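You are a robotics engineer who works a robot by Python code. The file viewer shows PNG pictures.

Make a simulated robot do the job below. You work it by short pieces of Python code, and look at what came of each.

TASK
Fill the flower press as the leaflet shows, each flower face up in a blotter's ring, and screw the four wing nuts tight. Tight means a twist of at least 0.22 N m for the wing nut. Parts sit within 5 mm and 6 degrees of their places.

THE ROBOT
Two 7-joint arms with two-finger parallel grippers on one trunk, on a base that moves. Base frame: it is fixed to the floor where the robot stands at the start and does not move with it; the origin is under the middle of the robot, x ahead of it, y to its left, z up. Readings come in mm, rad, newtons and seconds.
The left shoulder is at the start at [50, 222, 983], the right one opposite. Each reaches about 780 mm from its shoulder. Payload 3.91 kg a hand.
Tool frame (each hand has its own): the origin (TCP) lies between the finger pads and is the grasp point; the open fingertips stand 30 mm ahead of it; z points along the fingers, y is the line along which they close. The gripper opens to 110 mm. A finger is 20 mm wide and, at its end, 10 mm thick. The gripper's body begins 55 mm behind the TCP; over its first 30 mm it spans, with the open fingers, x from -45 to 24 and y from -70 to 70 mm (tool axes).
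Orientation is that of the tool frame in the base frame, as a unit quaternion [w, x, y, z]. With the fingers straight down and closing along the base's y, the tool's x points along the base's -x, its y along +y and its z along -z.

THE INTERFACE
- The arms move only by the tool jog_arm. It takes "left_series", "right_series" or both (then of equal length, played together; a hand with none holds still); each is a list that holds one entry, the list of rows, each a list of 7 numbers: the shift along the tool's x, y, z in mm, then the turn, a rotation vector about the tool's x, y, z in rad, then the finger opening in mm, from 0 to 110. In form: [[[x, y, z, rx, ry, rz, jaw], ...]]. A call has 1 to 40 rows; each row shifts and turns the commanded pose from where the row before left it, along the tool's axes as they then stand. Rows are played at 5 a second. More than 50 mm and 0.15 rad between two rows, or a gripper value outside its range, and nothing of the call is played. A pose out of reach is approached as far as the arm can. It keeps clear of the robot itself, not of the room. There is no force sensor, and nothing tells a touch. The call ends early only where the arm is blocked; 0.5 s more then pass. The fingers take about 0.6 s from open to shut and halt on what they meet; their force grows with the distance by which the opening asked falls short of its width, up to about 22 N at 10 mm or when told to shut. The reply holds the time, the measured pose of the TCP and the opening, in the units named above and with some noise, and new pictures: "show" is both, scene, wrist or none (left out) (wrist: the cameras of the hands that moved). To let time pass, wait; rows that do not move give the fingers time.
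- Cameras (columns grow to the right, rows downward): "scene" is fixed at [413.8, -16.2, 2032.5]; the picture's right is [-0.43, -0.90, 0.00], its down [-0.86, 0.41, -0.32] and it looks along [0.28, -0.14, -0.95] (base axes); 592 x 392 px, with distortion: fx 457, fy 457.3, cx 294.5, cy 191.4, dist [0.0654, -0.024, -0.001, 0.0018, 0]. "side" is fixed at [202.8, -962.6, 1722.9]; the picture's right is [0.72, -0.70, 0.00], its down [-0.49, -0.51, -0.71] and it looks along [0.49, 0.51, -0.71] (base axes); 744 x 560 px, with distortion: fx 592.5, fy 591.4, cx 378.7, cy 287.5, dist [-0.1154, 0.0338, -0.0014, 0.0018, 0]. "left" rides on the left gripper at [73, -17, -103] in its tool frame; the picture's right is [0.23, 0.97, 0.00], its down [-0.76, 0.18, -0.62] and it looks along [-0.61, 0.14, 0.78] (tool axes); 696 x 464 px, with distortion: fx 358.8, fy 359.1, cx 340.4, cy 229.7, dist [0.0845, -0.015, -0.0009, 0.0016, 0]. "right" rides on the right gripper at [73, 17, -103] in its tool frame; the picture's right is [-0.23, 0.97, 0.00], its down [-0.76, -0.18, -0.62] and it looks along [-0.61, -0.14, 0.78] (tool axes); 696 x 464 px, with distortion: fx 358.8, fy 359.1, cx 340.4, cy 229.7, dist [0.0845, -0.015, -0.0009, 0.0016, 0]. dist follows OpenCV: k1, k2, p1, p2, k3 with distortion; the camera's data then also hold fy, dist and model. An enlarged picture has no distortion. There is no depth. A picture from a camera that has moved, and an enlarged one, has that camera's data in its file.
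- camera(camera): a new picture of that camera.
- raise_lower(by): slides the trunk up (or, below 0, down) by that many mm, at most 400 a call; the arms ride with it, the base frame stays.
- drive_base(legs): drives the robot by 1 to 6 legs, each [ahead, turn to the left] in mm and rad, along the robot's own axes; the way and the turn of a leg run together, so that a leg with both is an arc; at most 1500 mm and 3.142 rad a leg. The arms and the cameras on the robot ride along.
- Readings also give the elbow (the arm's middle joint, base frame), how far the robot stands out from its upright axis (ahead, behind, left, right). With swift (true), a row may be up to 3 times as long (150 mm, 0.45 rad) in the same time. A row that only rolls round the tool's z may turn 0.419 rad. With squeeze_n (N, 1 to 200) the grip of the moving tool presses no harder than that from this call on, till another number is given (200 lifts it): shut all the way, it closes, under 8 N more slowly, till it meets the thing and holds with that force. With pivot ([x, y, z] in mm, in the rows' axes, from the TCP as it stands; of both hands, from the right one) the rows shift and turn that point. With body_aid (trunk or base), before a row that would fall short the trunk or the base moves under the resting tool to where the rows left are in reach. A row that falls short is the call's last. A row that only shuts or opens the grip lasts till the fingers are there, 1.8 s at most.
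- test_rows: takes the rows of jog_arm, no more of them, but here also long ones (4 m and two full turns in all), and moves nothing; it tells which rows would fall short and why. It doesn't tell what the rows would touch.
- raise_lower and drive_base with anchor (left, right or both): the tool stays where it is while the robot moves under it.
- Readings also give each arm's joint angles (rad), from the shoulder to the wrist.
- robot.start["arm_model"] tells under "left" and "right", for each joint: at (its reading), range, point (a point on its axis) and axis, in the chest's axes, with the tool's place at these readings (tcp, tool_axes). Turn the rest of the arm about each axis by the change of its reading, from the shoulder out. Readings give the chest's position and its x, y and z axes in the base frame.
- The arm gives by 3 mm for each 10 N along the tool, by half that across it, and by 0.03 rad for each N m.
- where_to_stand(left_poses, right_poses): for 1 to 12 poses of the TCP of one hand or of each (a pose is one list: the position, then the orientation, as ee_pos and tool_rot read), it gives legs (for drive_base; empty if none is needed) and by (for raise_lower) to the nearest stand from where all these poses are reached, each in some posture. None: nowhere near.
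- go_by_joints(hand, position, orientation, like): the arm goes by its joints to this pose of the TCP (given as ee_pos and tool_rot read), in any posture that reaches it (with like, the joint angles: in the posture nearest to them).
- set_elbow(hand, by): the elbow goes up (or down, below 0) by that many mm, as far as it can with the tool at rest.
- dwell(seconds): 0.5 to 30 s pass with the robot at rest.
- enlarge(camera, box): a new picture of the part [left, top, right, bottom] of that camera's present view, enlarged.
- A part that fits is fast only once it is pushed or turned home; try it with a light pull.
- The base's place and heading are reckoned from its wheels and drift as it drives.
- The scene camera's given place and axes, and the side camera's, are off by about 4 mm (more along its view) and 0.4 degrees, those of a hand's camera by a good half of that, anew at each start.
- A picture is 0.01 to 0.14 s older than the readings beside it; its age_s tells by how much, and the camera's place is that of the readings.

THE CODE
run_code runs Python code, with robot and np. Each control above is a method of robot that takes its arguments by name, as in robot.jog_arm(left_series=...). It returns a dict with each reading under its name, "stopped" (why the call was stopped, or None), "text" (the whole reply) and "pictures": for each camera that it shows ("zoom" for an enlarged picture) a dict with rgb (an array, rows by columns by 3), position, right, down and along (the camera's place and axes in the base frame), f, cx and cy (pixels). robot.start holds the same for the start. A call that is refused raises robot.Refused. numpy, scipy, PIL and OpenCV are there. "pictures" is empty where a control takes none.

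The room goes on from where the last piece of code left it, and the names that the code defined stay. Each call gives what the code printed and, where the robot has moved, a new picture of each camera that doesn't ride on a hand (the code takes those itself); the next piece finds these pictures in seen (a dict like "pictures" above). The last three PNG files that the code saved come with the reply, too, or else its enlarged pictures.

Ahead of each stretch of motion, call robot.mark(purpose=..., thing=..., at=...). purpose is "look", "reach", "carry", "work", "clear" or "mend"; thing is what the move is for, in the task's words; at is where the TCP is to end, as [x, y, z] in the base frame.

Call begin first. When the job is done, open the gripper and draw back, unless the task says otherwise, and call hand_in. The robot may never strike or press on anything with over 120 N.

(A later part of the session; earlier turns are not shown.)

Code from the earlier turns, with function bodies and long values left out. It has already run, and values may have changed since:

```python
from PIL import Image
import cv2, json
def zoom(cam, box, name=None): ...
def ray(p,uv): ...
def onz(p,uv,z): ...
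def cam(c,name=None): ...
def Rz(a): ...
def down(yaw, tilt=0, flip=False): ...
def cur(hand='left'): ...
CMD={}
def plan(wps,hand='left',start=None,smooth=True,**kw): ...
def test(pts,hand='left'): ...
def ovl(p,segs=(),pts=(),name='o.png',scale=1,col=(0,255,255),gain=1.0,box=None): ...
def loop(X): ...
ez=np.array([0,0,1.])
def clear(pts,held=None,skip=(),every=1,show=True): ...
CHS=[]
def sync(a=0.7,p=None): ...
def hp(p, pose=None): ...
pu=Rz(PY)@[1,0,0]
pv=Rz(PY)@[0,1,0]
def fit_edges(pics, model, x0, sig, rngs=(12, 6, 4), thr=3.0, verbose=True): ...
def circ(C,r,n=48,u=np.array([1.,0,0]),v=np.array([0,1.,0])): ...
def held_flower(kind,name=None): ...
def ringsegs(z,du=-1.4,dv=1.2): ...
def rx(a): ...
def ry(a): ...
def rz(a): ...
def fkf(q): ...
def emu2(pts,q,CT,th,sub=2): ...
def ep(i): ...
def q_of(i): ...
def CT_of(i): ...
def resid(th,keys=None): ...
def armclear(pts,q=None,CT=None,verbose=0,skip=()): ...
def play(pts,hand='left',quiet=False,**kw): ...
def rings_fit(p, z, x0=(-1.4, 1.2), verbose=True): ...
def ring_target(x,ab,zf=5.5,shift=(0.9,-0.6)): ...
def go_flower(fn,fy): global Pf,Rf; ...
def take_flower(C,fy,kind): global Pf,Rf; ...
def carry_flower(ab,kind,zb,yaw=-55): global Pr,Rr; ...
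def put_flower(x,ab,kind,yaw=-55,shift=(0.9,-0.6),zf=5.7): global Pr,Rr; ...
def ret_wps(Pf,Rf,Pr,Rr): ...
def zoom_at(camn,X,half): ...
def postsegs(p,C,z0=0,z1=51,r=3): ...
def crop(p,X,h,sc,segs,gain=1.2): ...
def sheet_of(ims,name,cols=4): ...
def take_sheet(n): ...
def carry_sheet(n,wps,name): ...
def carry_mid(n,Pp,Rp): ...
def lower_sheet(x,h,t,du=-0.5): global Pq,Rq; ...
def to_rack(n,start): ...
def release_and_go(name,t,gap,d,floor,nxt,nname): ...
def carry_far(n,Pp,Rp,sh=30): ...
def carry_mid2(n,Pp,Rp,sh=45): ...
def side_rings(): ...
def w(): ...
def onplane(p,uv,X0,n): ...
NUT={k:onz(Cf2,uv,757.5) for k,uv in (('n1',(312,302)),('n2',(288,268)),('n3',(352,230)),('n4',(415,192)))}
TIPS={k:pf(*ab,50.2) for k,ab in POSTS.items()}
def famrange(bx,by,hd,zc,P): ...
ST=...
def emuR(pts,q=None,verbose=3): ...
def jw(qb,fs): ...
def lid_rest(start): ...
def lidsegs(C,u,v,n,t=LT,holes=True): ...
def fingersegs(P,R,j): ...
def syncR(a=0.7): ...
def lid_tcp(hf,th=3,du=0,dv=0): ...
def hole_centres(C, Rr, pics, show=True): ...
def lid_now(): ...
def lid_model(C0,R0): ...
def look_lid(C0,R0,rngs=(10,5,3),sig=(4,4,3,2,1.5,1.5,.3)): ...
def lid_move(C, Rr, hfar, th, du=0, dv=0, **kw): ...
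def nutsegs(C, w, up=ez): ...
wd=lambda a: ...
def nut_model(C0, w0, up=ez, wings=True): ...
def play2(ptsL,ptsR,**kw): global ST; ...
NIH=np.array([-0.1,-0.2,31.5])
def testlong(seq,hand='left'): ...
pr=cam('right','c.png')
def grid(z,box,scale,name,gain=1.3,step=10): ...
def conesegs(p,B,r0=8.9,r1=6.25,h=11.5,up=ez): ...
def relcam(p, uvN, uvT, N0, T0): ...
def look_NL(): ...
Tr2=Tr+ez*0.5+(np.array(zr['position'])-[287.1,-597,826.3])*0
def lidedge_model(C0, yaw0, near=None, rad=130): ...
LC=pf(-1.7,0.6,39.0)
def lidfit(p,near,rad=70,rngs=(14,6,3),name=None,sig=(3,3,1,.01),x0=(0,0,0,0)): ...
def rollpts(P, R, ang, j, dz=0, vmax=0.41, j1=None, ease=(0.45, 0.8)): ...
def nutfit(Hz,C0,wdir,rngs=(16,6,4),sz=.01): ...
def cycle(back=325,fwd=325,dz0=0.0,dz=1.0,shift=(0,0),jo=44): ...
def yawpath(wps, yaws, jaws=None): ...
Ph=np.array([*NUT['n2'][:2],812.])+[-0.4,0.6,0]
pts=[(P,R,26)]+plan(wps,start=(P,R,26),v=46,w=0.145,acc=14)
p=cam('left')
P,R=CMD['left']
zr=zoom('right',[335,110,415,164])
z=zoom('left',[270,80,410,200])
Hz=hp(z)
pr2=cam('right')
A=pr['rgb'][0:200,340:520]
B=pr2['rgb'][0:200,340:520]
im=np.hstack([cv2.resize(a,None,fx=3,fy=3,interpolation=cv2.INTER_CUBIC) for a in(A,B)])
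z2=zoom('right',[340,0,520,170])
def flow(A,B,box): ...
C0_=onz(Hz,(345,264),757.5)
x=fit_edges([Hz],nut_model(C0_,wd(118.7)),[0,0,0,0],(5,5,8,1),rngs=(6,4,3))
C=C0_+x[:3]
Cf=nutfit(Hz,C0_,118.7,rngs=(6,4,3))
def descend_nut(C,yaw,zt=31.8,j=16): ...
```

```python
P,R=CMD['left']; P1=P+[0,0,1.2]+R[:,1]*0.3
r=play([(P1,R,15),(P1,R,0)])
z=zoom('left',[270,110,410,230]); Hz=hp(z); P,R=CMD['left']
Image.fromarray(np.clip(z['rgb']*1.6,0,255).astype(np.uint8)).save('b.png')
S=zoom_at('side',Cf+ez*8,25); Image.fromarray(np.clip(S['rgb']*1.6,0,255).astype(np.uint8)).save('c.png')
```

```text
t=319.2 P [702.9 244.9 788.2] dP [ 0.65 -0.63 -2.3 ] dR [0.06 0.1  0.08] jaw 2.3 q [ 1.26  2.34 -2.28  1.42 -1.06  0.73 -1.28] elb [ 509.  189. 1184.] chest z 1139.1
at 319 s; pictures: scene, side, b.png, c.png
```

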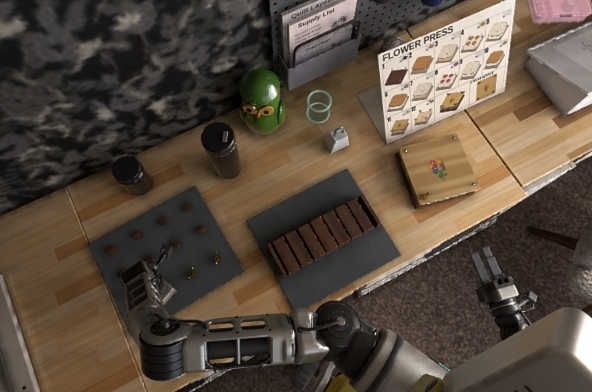

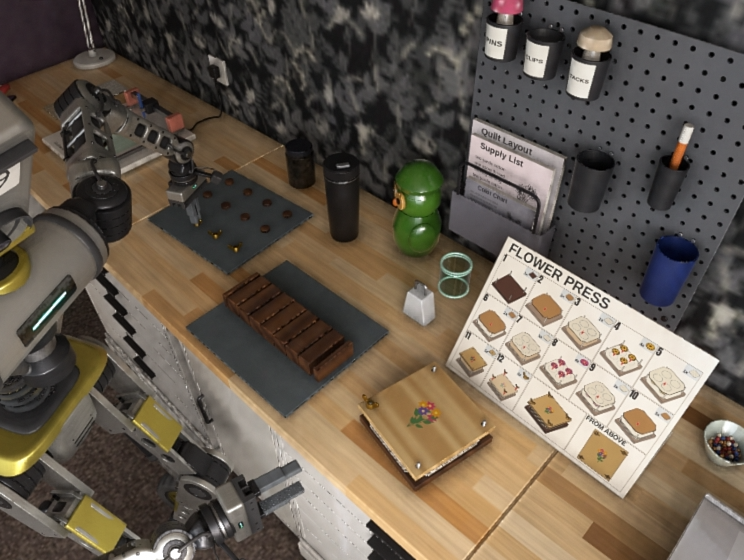

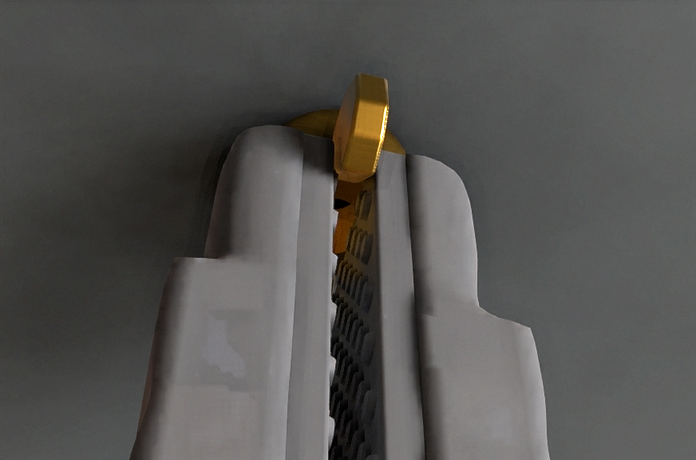

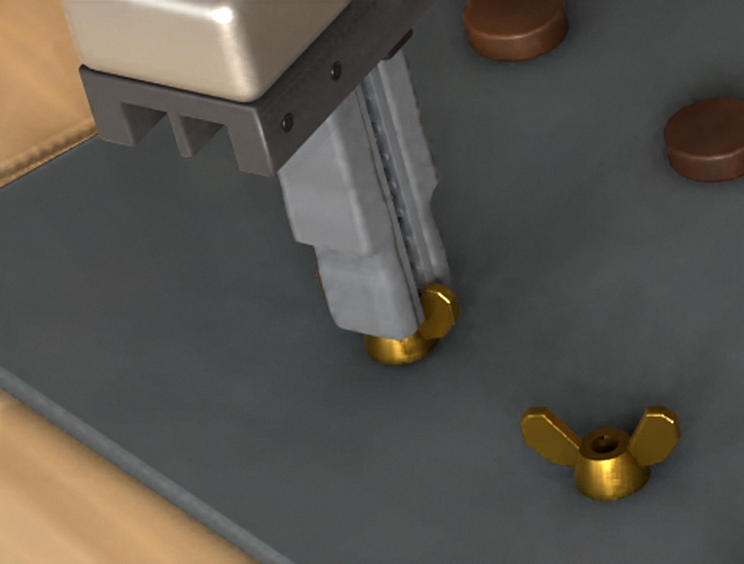

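```python
print({k:v for k,v in robot.start.items() if k in('stands out','chest position','robot x, y, heading')})
print(robot.start['text'][:1500])
for hd,zc in((-72,1141),(-75,1141),(-78,1141),(-81,1141),(-85,1141),(-90,1141),(-95,1141)):
    print(hd,zc)
    for k in ('FL','NR','FR','NL'): print('   ',k,famrange(195.4,-155.6,hd,zc,[*TIPS[k][:2],838]),'|',famrange(195.4,-155.6,hd,zc,[*TIPS[k][:2],876]))
    for k in ('n3','n4'): print('   ',k,famrange(195.4,-155.6,hd,zc,[*NUT[k][:2],789]))
s=zoom('side',[0,300,346,560],'a.png')
```

```text
{'robot x, y, heading': [-0.5, -3.2, -0.003], 'stands out': [490.0, 293.0, 355.0, 493.0], 'chest position': [-0.0, -0.6, 984.1]}
time_s: 0.0
left_ee_pos: [445.0, 53.4, 1009.6]
left_tool_rot: [0.0, 0.0, 1.0, 0.001]
left_opening: 109.9
left_joint angles: [1.887, 0.281, -1.285, 1.358, -1.332, 1.988, -1.97]
left_elbow: [326.0, 285.5, 1078.3]
right_ee_pos: [373.2, -278.0, 1060.4]
right_tool_rot: [-0.001, 0.0, 1.0, 0.0]
right_opening: 109.9
right_joint angles: [-0.276, 2.382, 0.693, 1.667, -0.763, 1.717, -2.58]
right_elbow: [124.9, -418.3, 1194.9]
trunk travel left (down, up): [-225.0, 257.0]
robot x, y, heading: [-0.5, -3.2, -0.003]
stands out: [490.0, 293.0, 355.0, 493.0]
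chest position: [-0.0, -0.6, 984.1]
chest axes: [[1.0, 0.0, 0.0], [0.0, 1.0, 0.0], [0.0, 0.0, 1.0]]
-72 1141
    FL 543 out(50, 120) in(-120, -40) | 537 out(50, 120) in(-120, -30)
    NR 562 out(40, 120) in(-120, -40) | 556 out(40, 120) in(-120, -40)
    FR OUT | OUT
    NL 442 out(40, 120) in(-50, -40) | 433 out(40, 120) in(-40, -40)
    n3 448 out(10, 120) in(-120, -10)
    n4 406 out(10, 120) in(-120, -10)
-75 1141
    FL 534 out(50, 120) in(-120, -40) | 527 out(50, 120) in(-120, -30)
    NR 551 out(40, 120) in(-120, -40) | 545 out(40, 120) in(-120, -40)
    FR OUT | OUT
    NL 431 out(30, 120) in(-50, -40) | 423 out(40, 120) in(-50, -40)
    n3 456 out(10, 120) in(-70, -50)
    n4 412 out(10, 120) in(-120, -10)
-78 1141
    FL 525 out(50, 120) in(-120, -30) | 518 out(10, 120) in(-120, -30)
    NR 540 out(40, 120) in(-120, -40) | 533 out(40, 120) in(-120, -40)
    FR OUT | OUT
    NL 421 out(30, 120) in(-60, -40) | 413 out(30, 120) in(-50, -40)
    n3 464 out(20, 120) inNone
    n4 419 out(10, 120) in(-120, -10)
-81 1141
    FL 517 out(50, 120) in(-120, -30) | 510 out(10, 120) in(-120, -30)
    NR 529 out(40, 120) in(-120, -40) | 523 out(50, 120) in(-120, -40)
    FR OUT | OUT
    NL 411 out(20, 120) in(-70, -40) | 403 out(30, 120) in(-60, -40)
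    n3 473 out(110, 120) in(-70, -60)
    n4 426 out(10, 120) in(-120, -30)
-85 1141
    FL 507 out(10, 120) in(-120, -30) | 500 out(10, 120) in(-120, -20)
    NR 515 out(50, 120) in(-120, -40) | 508 out(50, 120) in(-120, -40)
    FR OUT | OUT
    NL 399 out(20, 120) in(-120, -30) | 390 out(20, 120) in(-120, -30)
    n3 485 out(110, 120) in(-110, -60)
    n4 437 out(20, 120) in(-70, -60)
-90 1141
    FL 496 out(10, 120) in(-120, -10) | 489 out(10, 120) in(-120, -10)
    NR 499 out(50, 120) in(-120, -40) | 492 out(30, 120) in(-120, -30)
    FR OUT | 583 out(40, 120) in(-120, -40)
    NL 385 out(10, 120) in(-120, -30) | 376 out(20, 120) in(-120, -20)
    n3 502 out(110, 120) in(-120, -50)
    n4 452 out(110, 120) in(-70, -70)
-95 1141
    FL 488 out(10, 120) in(-120, -10) | 480 out(10, 120) in(-120, -10)
    NR 484 out(20, 120) in(-120, -30) | 476 out(20, 120) in(-120, -30)
    FR 576 out(40, 120) in(-120, -40) | 570 out(50, 120) in(-120, -30)
    NL 373 out(10, 120) in(-120, -20) | 364 out(10, 120) in(-120, -10)
    n3 519 out(110, 120) in(-120, -50)
    n4 468 out(110, 120) in(-120, -60)
at 319 s; pictures: a.png
```

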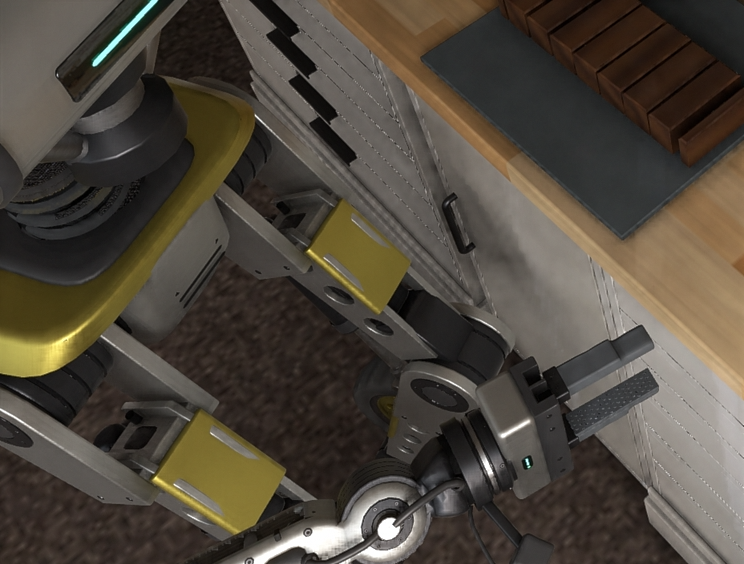

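```python
P,R=CMD['left']; B0=np.array([195.4,-155.6,0])
Ph=B0+Rz(15)@(np.array([*TIPS['NR'][:2],877.])-B0); print(Ph)
for yw in(74,80):
    wps=yawpath([P+[0,0,25],[705,160,868],[705,-150,885],Ph+[-2,70,4],Ph],[-62.5,-52,8,yw-10,yw])
    pts=plan(wps,v=46,w=0.145,acc=13); r=test(pts); clear(pts)
    P2=Ph-[0,0,32]
    testlong(pts+[(P2,pts[-1][1],0),(P2,down(yw+8,0,True),0)])
    testlong(pts+[(P2,pts[-1][1],0)]+[(P2,down(yw-a,0,True),0) for a in np.linspace(0,330,5)[1:]])
```

```text
[ 715.52 -534.36  877.  ]
22 rows: every row is in reach
{('hand', 'table'): (33.1, 1)}
every row is in reach
left hand would fall short: row 27 (row 27: joint 7 at its end (1 is at the shoulder); short by 2.0 mm and 0.052 rad; another posture of the arm reaches the last pose; with body_aid the robot looks for a place from which the rows are in reach)
22 rows: every row is in reach
{('hand', 'table'): (33.6, 1)}
every row is in reach
every row is in reach
at 319 s; pictures: scene, side
```

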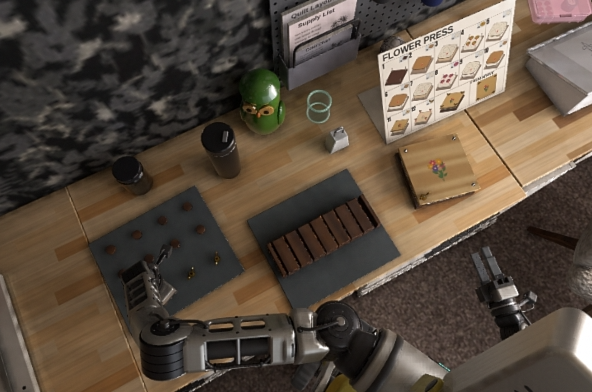

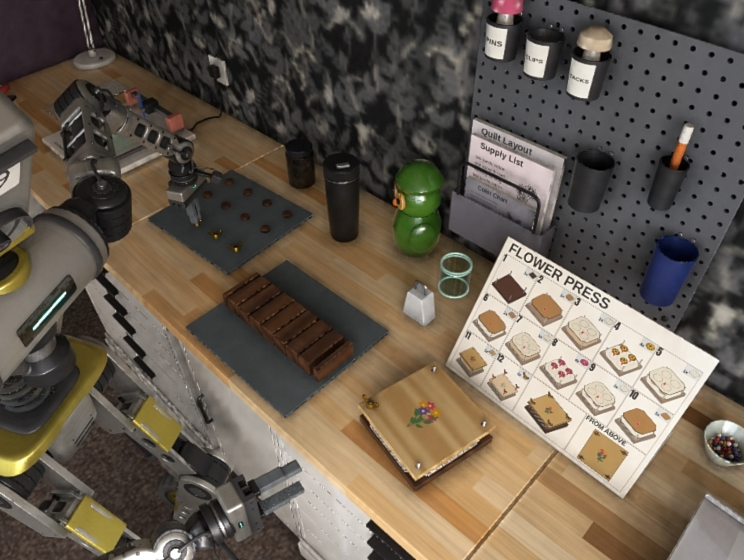

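```python
robot.mark(purpose='carry',thing='wing nut',at=[float(TIPS['NR'][0]),float(TIPS['NR'][1]),846.0])
r=play(pts)
p=cam('left'); sync(0.7,p); P,R=CMD['left']; print(P)
def afterbase(r):
    global ST
    ST=r; CHS.clear()
    for h in('left','right'): CMD[h]=cur(h)
    print(r['stopped'],r['time_s'],r['robot x, y, heading'],r['chest position'],r['left_ee_pos'],r['right_ee_pos'],r['left_joint angles'],r['left_opening'])
r=robot.drive_base(legs=[[0,-np.radians(15)]]); afterbase(r)
p=cam('left'); sync(0.8,p); P,R=CMD['left']; H=hp(p)
ovl(H,sum([postsegs(H,TIPS[k]-ez*11,0,11) for k in TIPS],[])+lidsegs(LC-ez*6,pu,pv,ez),name='a.png',gain=1.2)
pr=cam('right','b.png')
```

```text
t=324.5 P [ 719.2 -534.9  878.7] dP [ 3.68 -0.54  1.7 ] dR [-0.01 -0.16 -0.14] jaw 2.3 q [ 1.14  0.39 -0.8   0.87 -2.26  1.72  2.7 ] elb [ 631. -262. 1035.] chest z 1139.5
sync [ 4.29 -1.06  1.01] [ 0.07 -0.13 -0.16]
[ 718.53 -535.1   877.71]
None 325.9 [196.6, -152.4, -1.311] [194.8, -155.4, 1139.5] [603.9, -658.3, 877.5] [293.0, -583.4, 838.9] [1.141, 0.394, -0.799, 0.871, -2.26, 1.723, 2.702] 2.3
sync [-0.68  0.21 -0.83] [ 0.06 -0.01 -0.04]
at 326 s; pictures: scene, side, a.png, b.png
```

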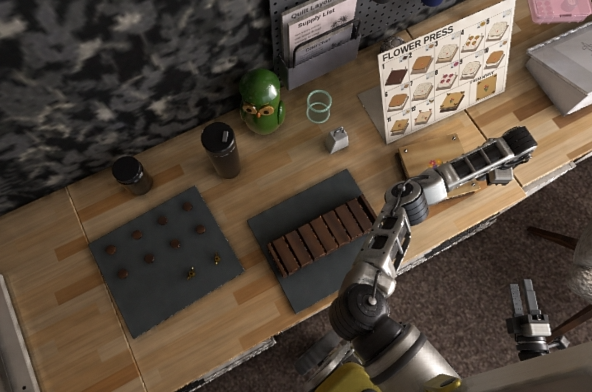

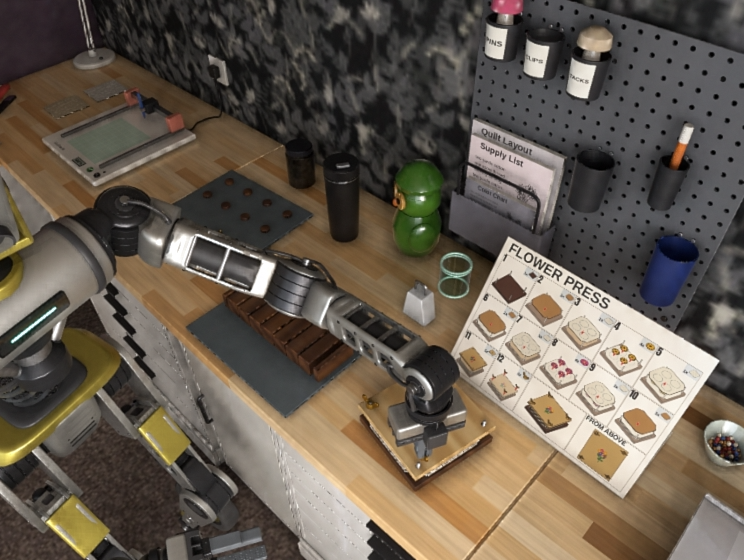

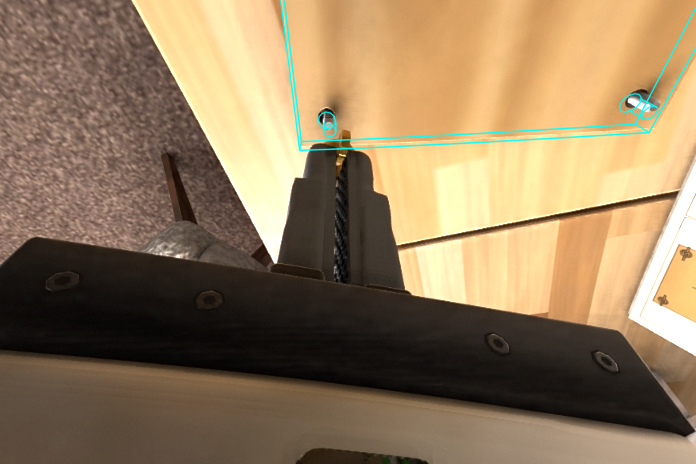

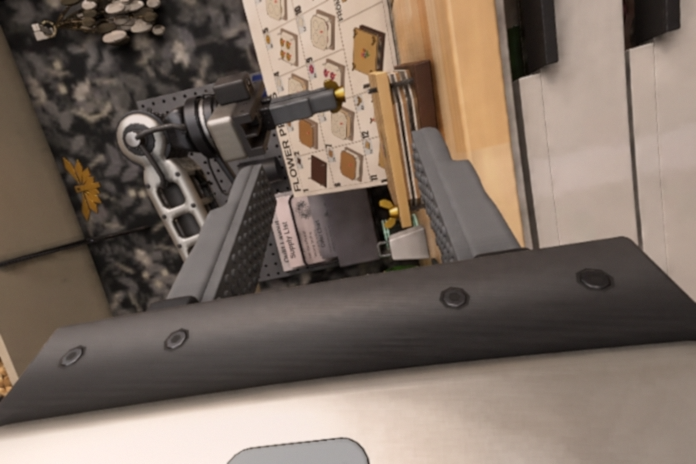

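```python
z=zoom('left',[280,70,400,170]); Hz=hp(z); grid(Hz,(150,120,450,400),3,'a.png',gain=1.0)
Hh2=Hz; 
zr=zoom('right',[318,65,408,125]); grid(zr,(100,90,560,350),2,'b.png',gain=1.3)
S=zoom_at('side',TIPS['NR']+ez*14,22); grid(S,(200,150,560,480),2,'c.png',gain=1.1)
```

```text
at 326 s; pictures: a.png, b.png, c.png
```

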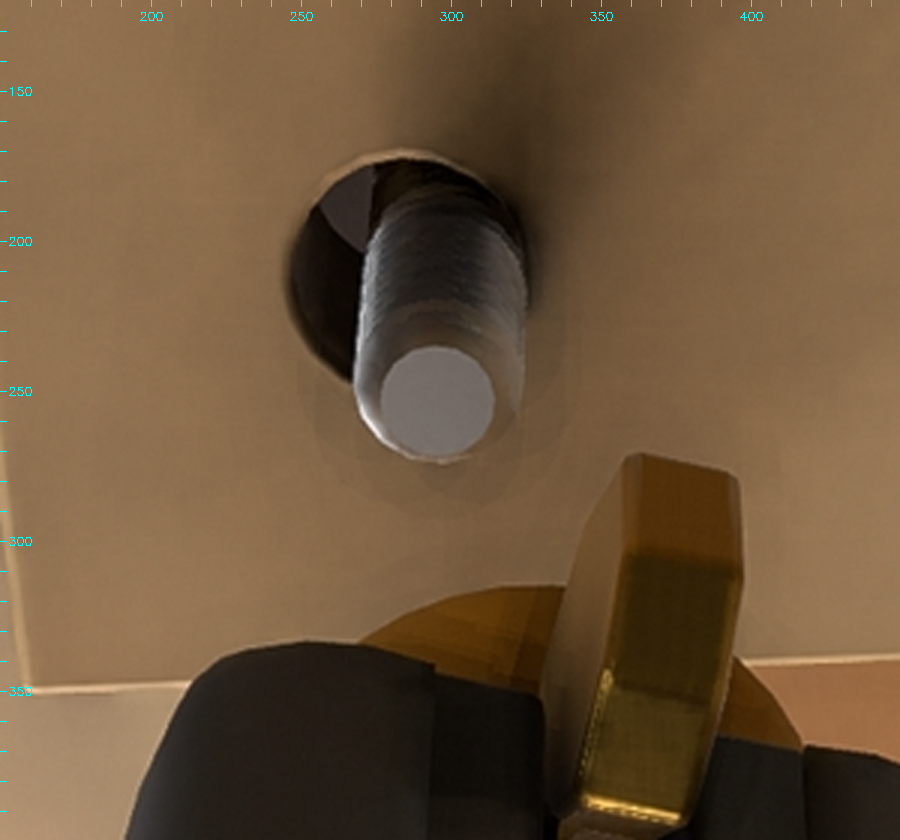

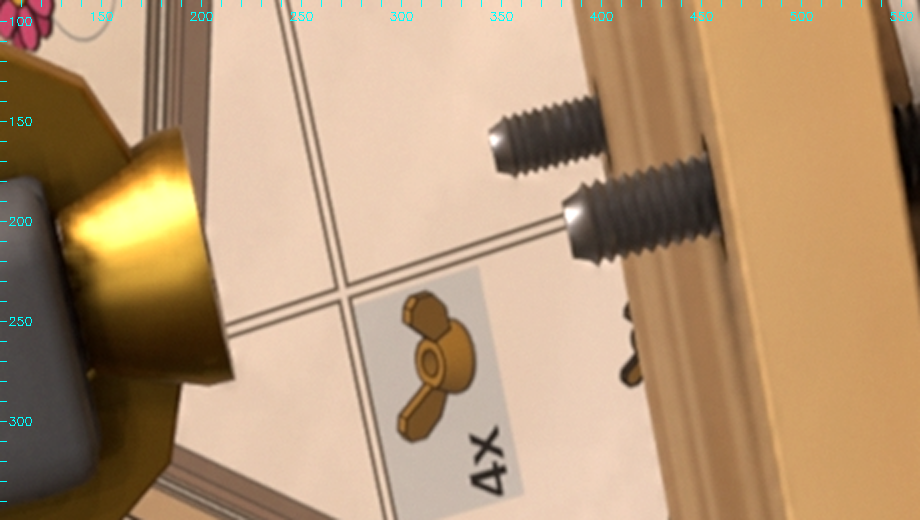

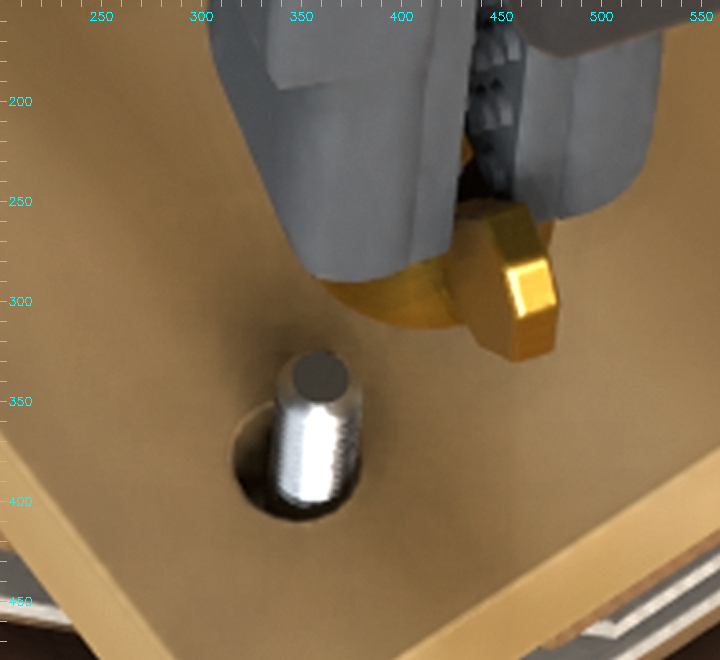

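```python
Nn=P+R@(NIH+[0,0,11.5])
def rel_right(zr,uvN,uvT,N0,T0):
    o,v=ray(zr,uvT); Tr=o+v*((T0-o)@v); o,v2=ray(zr,uvN); Nr=o+v2*((N0-o)@v2); e=np.cross(ez,v); e/=np.linalg.norm(e)
    print('right: lateral dir',e,'nut-post lateral',(Nr-Tr)@e,'gap',(Nr-Tr)[2]); return Nr,Tr,e
T=onz(Hz,(295.4,253.5),808.4); Nr,Tr,e=rel_right(zr,(202.3,215.8),(383.5,201),Nn,T)
zt=Nn[2]-(Nr-Tr)[2]+0.3
T=onz(Hz,(295.4,253.5),zt); print(T,'nut-post',Nn-T,(Nn-T)@e)
c0=onz(Hz,(160.2,349.5),zt-11.4); t0=T.copy(); print(c0)
ovl(zr,conesegs(zr,Nr)+postsegs(zr,Tr-ez*45,0,44)+loop(circ(Tr,2,16)),name='b.png',scale=2,box=(100,90,640,350),gain=1.3)
```

```text
right: lateral dir [ 0.11  0.99 -0.  ] nut-post lateral -4.112410681909247 gap 25.980397442967842
[ 600.09 -653.77  808.16] nut-post [ 3.05 -4.34 25.68] -3.9624035752150673
[ 580.62 -666.32  796.76]
at 326 s; pictures: b.png
```

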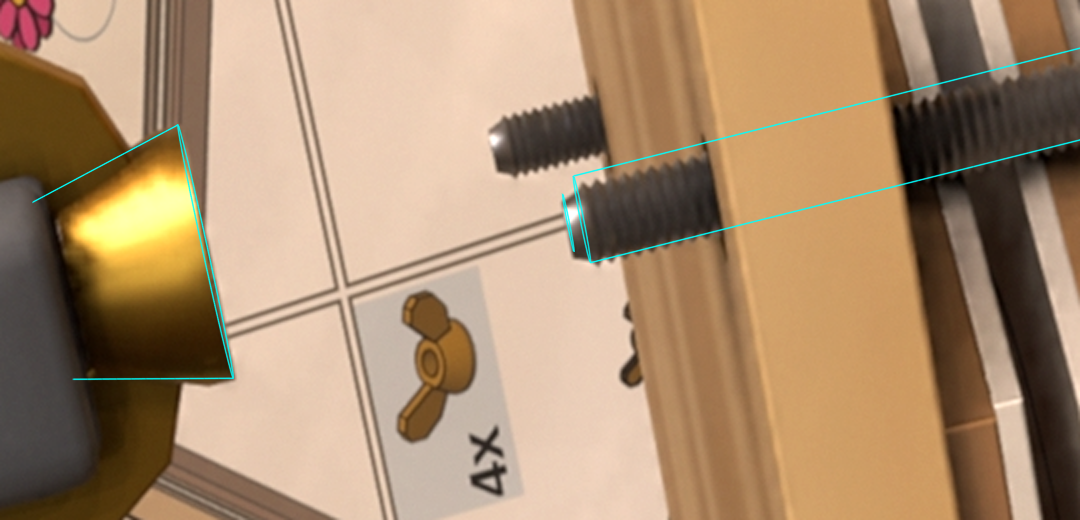

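```python
P,R=CMD['left']; Rh=down(65,0,True); P1=P+[-3.05,4.5,-24.0]
r=play(plan([(P1+[0,0,9],Rh),(P1,Rh)],v=10,acc=5)); P,R=CMD['left']
z=zoom('left',[280,90,400,190]); Hz=hp(z); grid(Hz,(100,120,450,440),2.5,'a.png',gain=1.0)
zr=zoom('right',[318,65,408,125]); ovl(zr,conesegs(zr,Tr+ez*2)+postsegs(zr,Tr-ez*45,0,44),name='b.png',scale=2.5,box=(230,90,600,320),gain=1.3)
S=zoom_at('side',TIPS['NR']+ez*14,22); grid(S,(200,190,560,520),2,'c.png',gain=1.1)
```

```text
t=326.9 P [ 599.  -651.7  853. ] dP [-1.31  1.94  0.16] dR [ 0.06 -0.1  -0.16] jaw 2.3 q [ 1.09  0.4  -0.81  0.89 -2.26  1.68  2.71] elb [ 585. -367. 1021.] chest z 1139.5
at 327 s; pictures: scene, side, a.png, b.png, c.png
```

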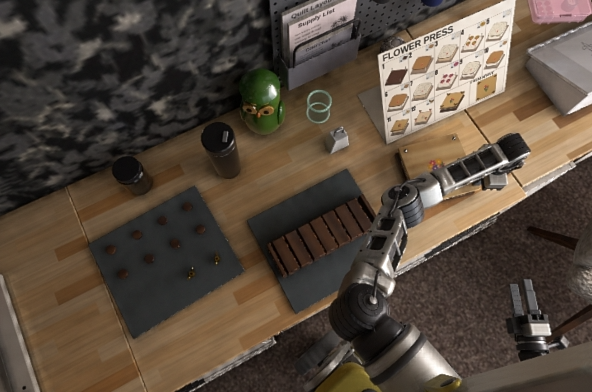

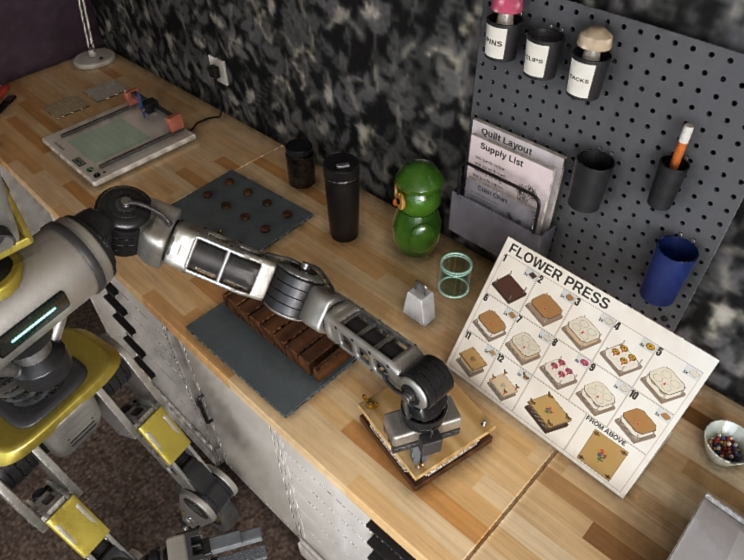

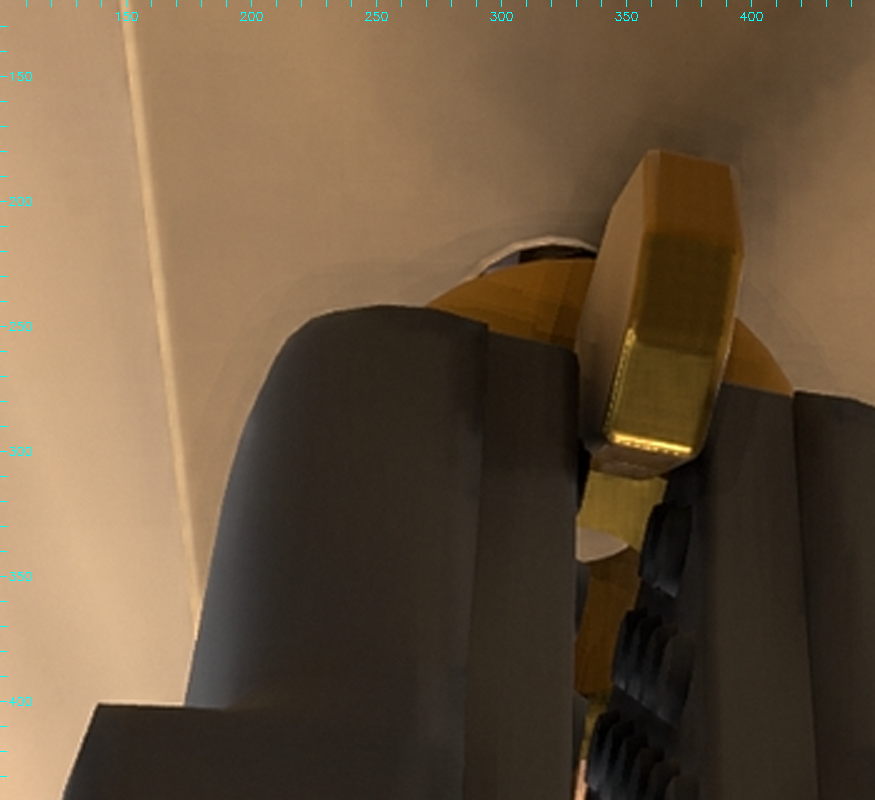

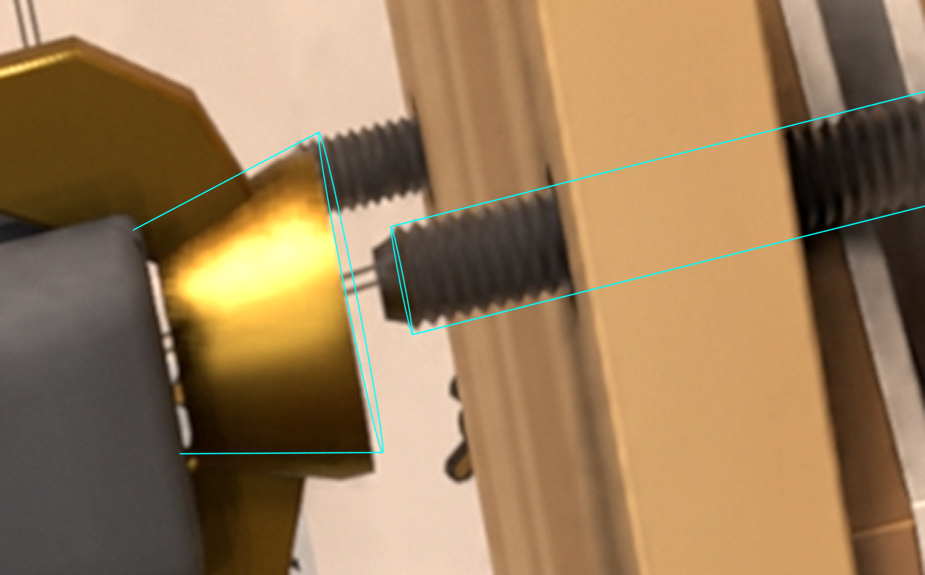

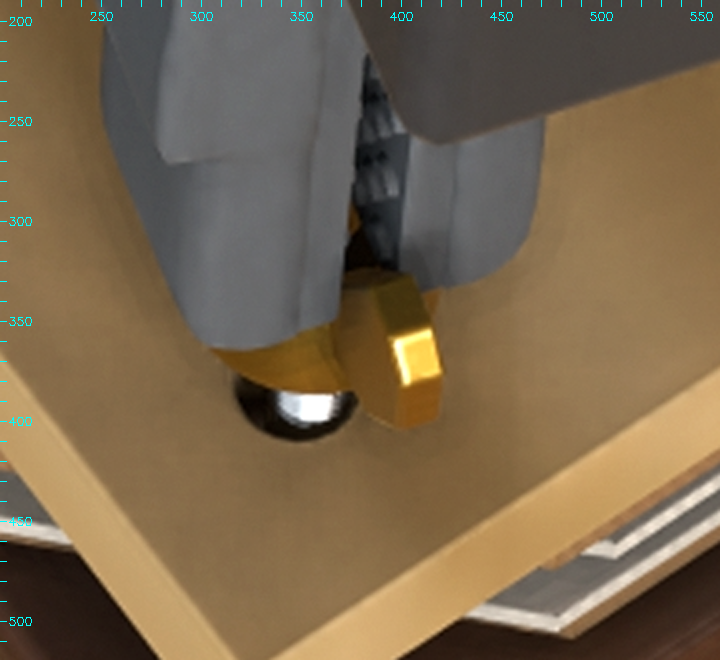

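```python
Nn=P+R@(NIH+[0,0,11.5]); zl=Nn[2]-1.8-11.4
e1=onz(Hz,(149.7,119.7),zl); e2=onz(Hz,(178,363.7),zl); d=(e2-e1)/np.linalg.norm(e2-e1); n=np.cross(d,ez); n*=np.sign(n@pu)
print('edge dir',np.degrees(np.arctan2(d[1],d[0])),'u shift',(e2-c0)@n)
h0=onz(Hh2,(283,169.3),796.76); h1=onz(Hz,(320.5,214),zl); print('hole rim shift',h1-h0)
du=(Nn-t0)@n-(e2-c0)@n; print('nut-post u',du,' by rim',Nn-(t0+h1-h0))
A=np.array([n[:2],e[:2]]); print(np.linalg.solve(A,[du,1.0]))
```

```text
edge dir -99.76447874651657 u shift 0.0472005143761927
hole rim shift [ 0.11 -1.37 -0.12]
nut-post u -0.07769326648778856  by rim [-0.12  1.49  1.8 ]
[0.09 1.  ]
at 327 s; pictures: none, as the robot has not moved
```

```python
P,R=CMD['left']; P1=P+[-0.1,-1.2,0]
r=play([(P1-[0,0,0.8],R,0),(P1-[0,0,2.2],R,0),(P1-[0,0,4],R,0),(P1-[0,0,6.1],R,0)]); P,R=CMD['left']
zr=zoom('right',[318,65,408,125]); ovl(zr,conesegs(zr,Tr-ez*4)+postsegs(zr,Tr-ez*45,0,44),name='b.png',scale=2.5,box=(230,90,600,320),gain=1.3)
```

```text
t=327.9 P [ 599.9 -655.1  850.4] dP [-0.31 -0.26  3.66] dR [ 0.    0.   -0.16] jaw 2.3 q [ 1.1   0.39 -0.81  0.86 -2.27  1.67  2.7 ] elb [ 583. -368. 1026.] chest z 1139.7
at 328 s; pictures: scene, side, b.png
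```

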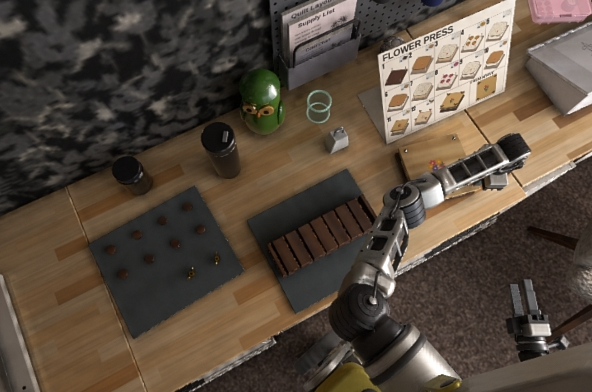

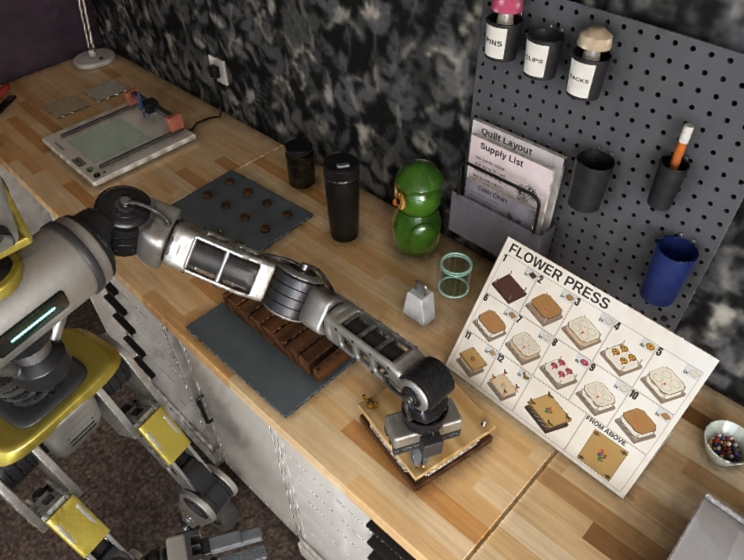

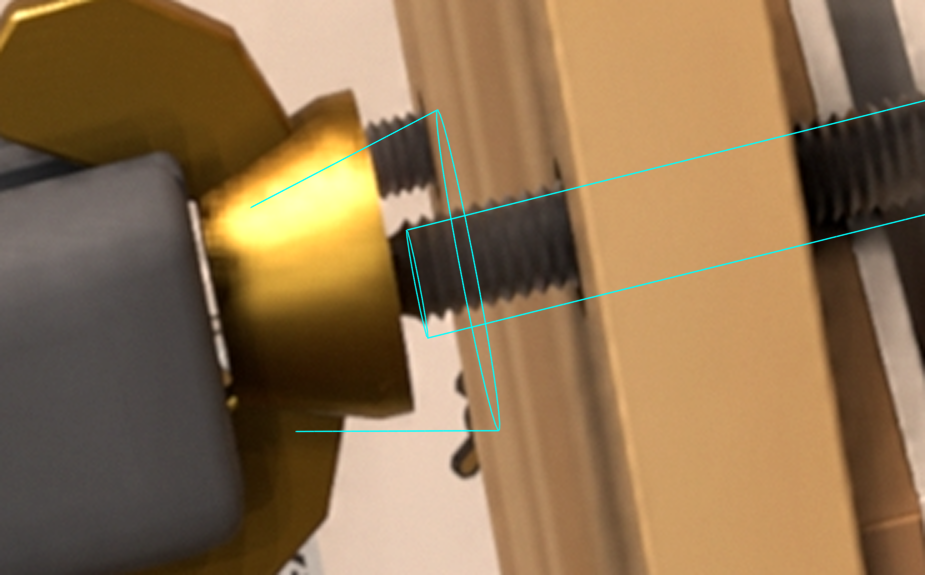

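```python
P,R=CMD['left']
r=play([(P+[0,0.2,2.2],R,0),(P+[0,0.7,4.0],R,0)]); P,R=CMD['left']
zr=zoom('right',[318,65,408,125]); ovl(zr,conesegs(zr,Tr)+postsegs(zr,Tr-ez*45,0,44),name='b.png',scale=2.5,box=(230,90,600,320),gain=1.3)
z=zoom('left',[280,90,400,190]); Hz=hp(z); grid(Hz,(100,120,450,440),2.5,'a.png',gain=1.0)
S=zoom_at('side',TIPS['NR']+ez*14,22); grid(S,(200,190,560,520),2,'c.png',gain=1.1)
```

```text
t=328.8 P [ 599.6 -653.8  849.7] dP [-0.61  0.34 -1.04] dR [ 0.06 -0.1  -0.16] jaw 2.3 q [ 1.09  0.39 -0.81  0.88 -2.27  1.67  2.71] elb [ 586. -365. 1023.] chest z 1139.4
at 329 s; pictures: scene, side, b.png, a.png, c.png
```

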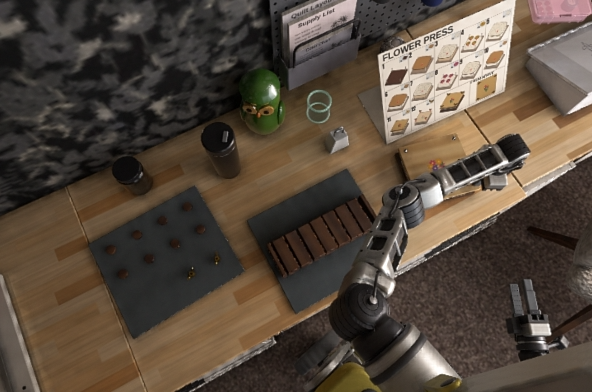

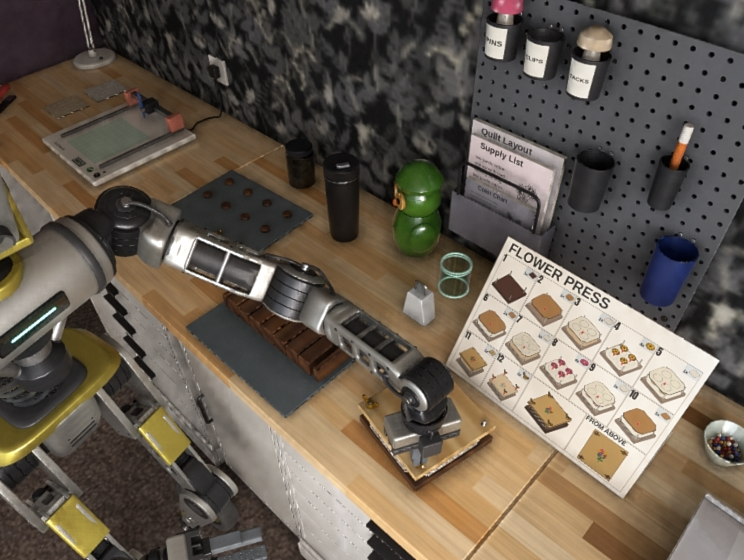

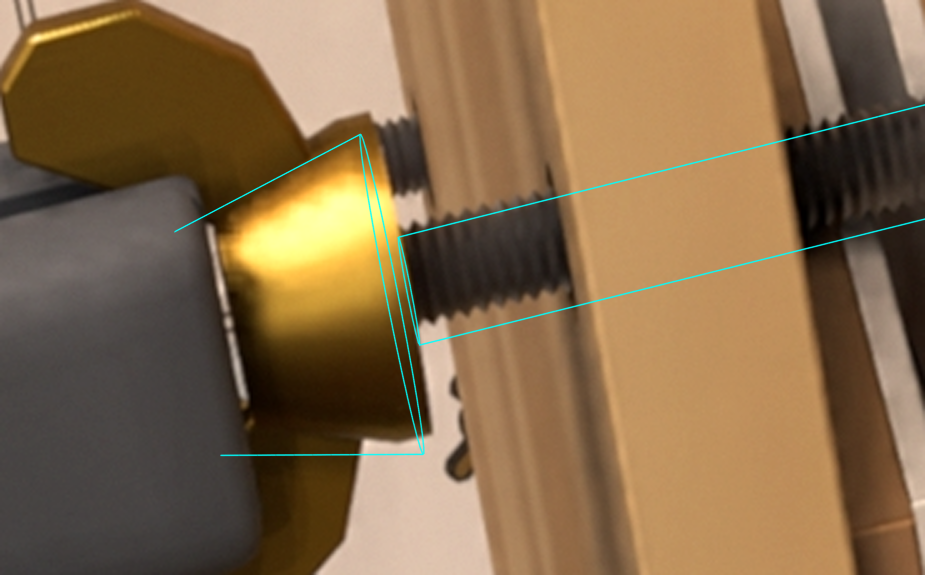

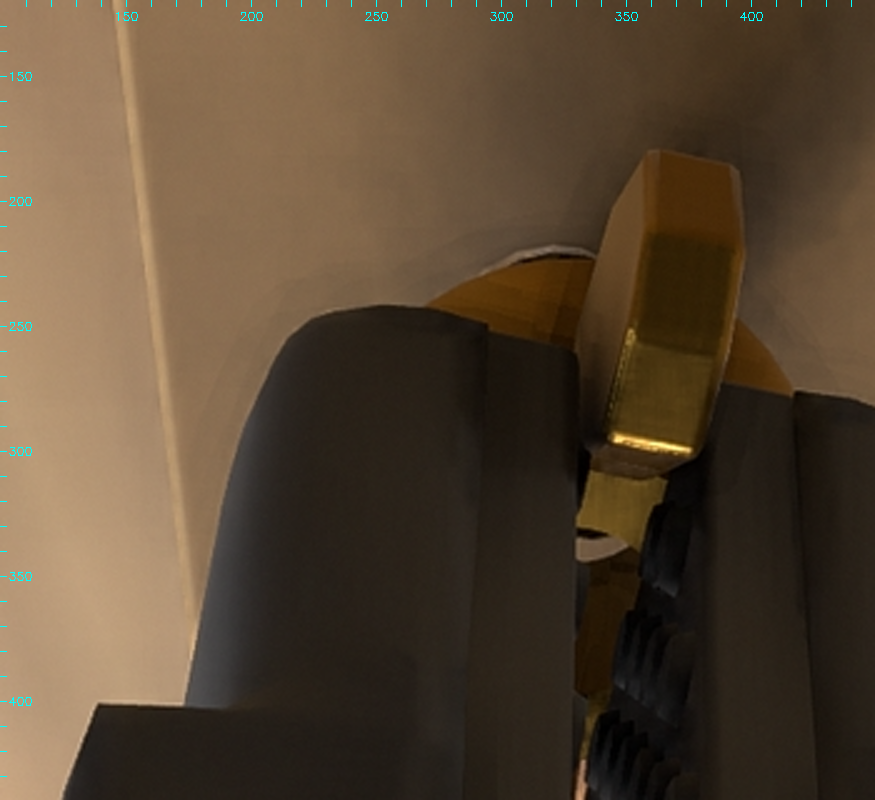

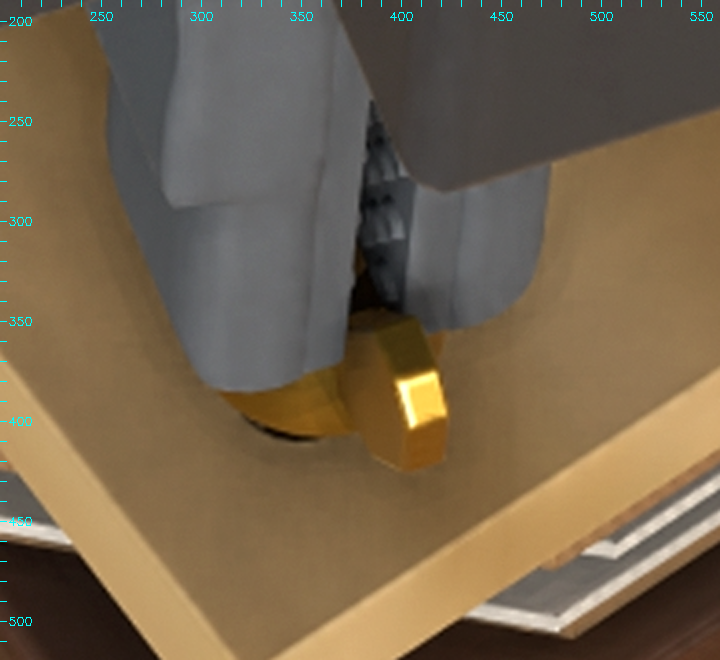

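```python
P,R=CMD['left']; P1=P+[0,0.1,-1.8]
robot.mark(purpose='work',thing='wing nut',at=[float(v) for v in P1-[0,0,8]])
pts=[(P1,R,0)]+rollpts(P1,R,np.radians(318),0,dz=3.8,vmax=0.38)
test(pts); r=play(pts); P,R=CMD['left']
def lookR(box,Tr,d,name='b.png',crop_=(230,60,640,350),sc=2.2):
    zr=zoom('right',box); ovl(zr,conesegs(zr,Tr-ez*d),name=name,scale=sc,box=crop_,gain=1.3); return zr
zr=lookR([318,65,408,125],Tr,6)
```

```text
18 rows: every row is in reach
t=333.0 P [ 599.6 -653.5  845.2] dP [-0.61  0.54  0.06] dR [ 0.32  0.05 -0.17] jaw 2.3 q [ 1.27  0.48 -1.31  0.86 -1.85  1.49 -2.76] elb [ 607. -368. 1067.] chest z 1140.0
at 333 s; pictures: scene, side, b.png
```

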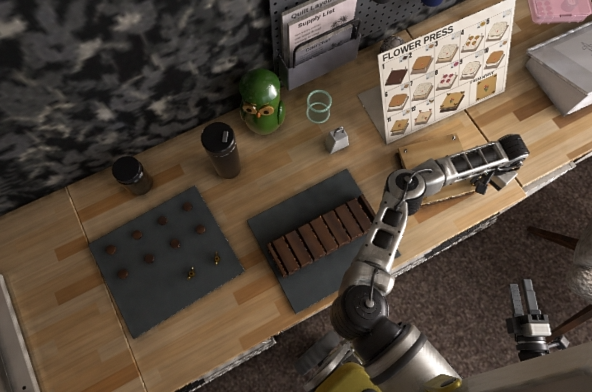

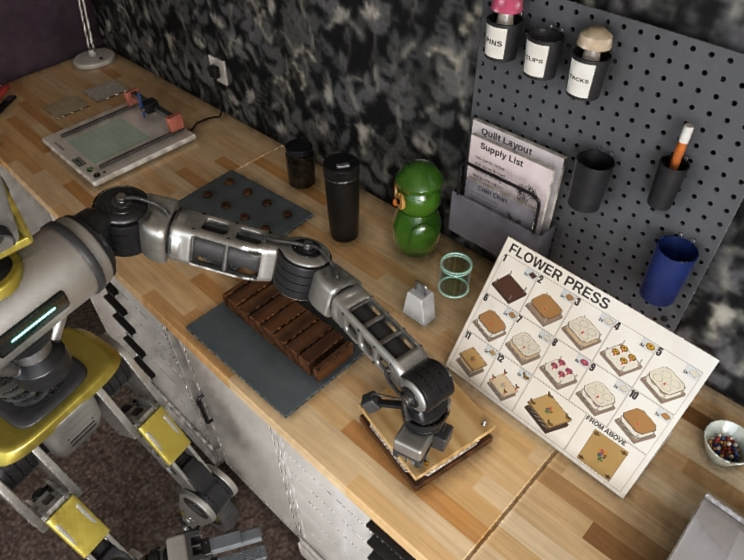

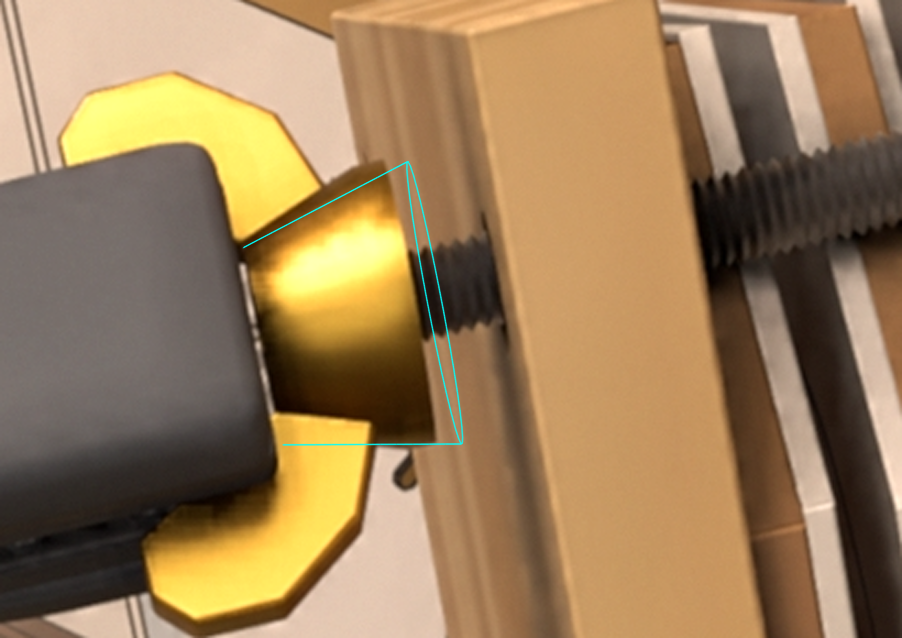

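```python
P,R=CMD['left']
pts=[(P,R,44)]+rollpts(P,R,-np.radians(325),44,dz=0.6)
test(pts); r=play(pts); P,R=CMD['left']
zr=zoom('right',[318,65,408,125]); grid(zr,(230,60,640,350),2.2,'b.png')
def nutlook(C0,wdir,name='a.png',box=(270,100,410,220)):
    P,R=CMD['left']; Hz=hp(zoom('left',box))
    x=fit_edges([Hz],nut_model(C0,wd(wdir)),[0,0,0,0],(5,5,4,1),rngs=(16,8,4,3)); C=C0+x[:3]; Ct=R.T@(C-P); print('nut',C,'in tool',Ct)
    ovl(Hz,nutsegs(C,wd(wdir)),name=name,gain=1.3); return C,Ct,Hz
C,Ct,Hz=nutlook(P+R@[0,0,32.5],107)
```

```text
17 rows: every row is in reach
t=337.0 P [ 599.4 -653.2  845.2] dP [-0.81  0.84  0.66] dR [ 0.    0.   -0.07] jaw 44.3 q [ 1.09  0.4  -0.82  0.88 -2.25  1.66  2.84] elb [ 587. -366. 1021.] chest z 1139.5
fit [-0.18 -0.29 -0.89 -0.  ] n [53] med 0.5
nut [ 600.03 -654.32  811.15] in tool [-0.33 -0.08 33.39]
at 337 s; pictures: scene, side, b.png, a.png
```

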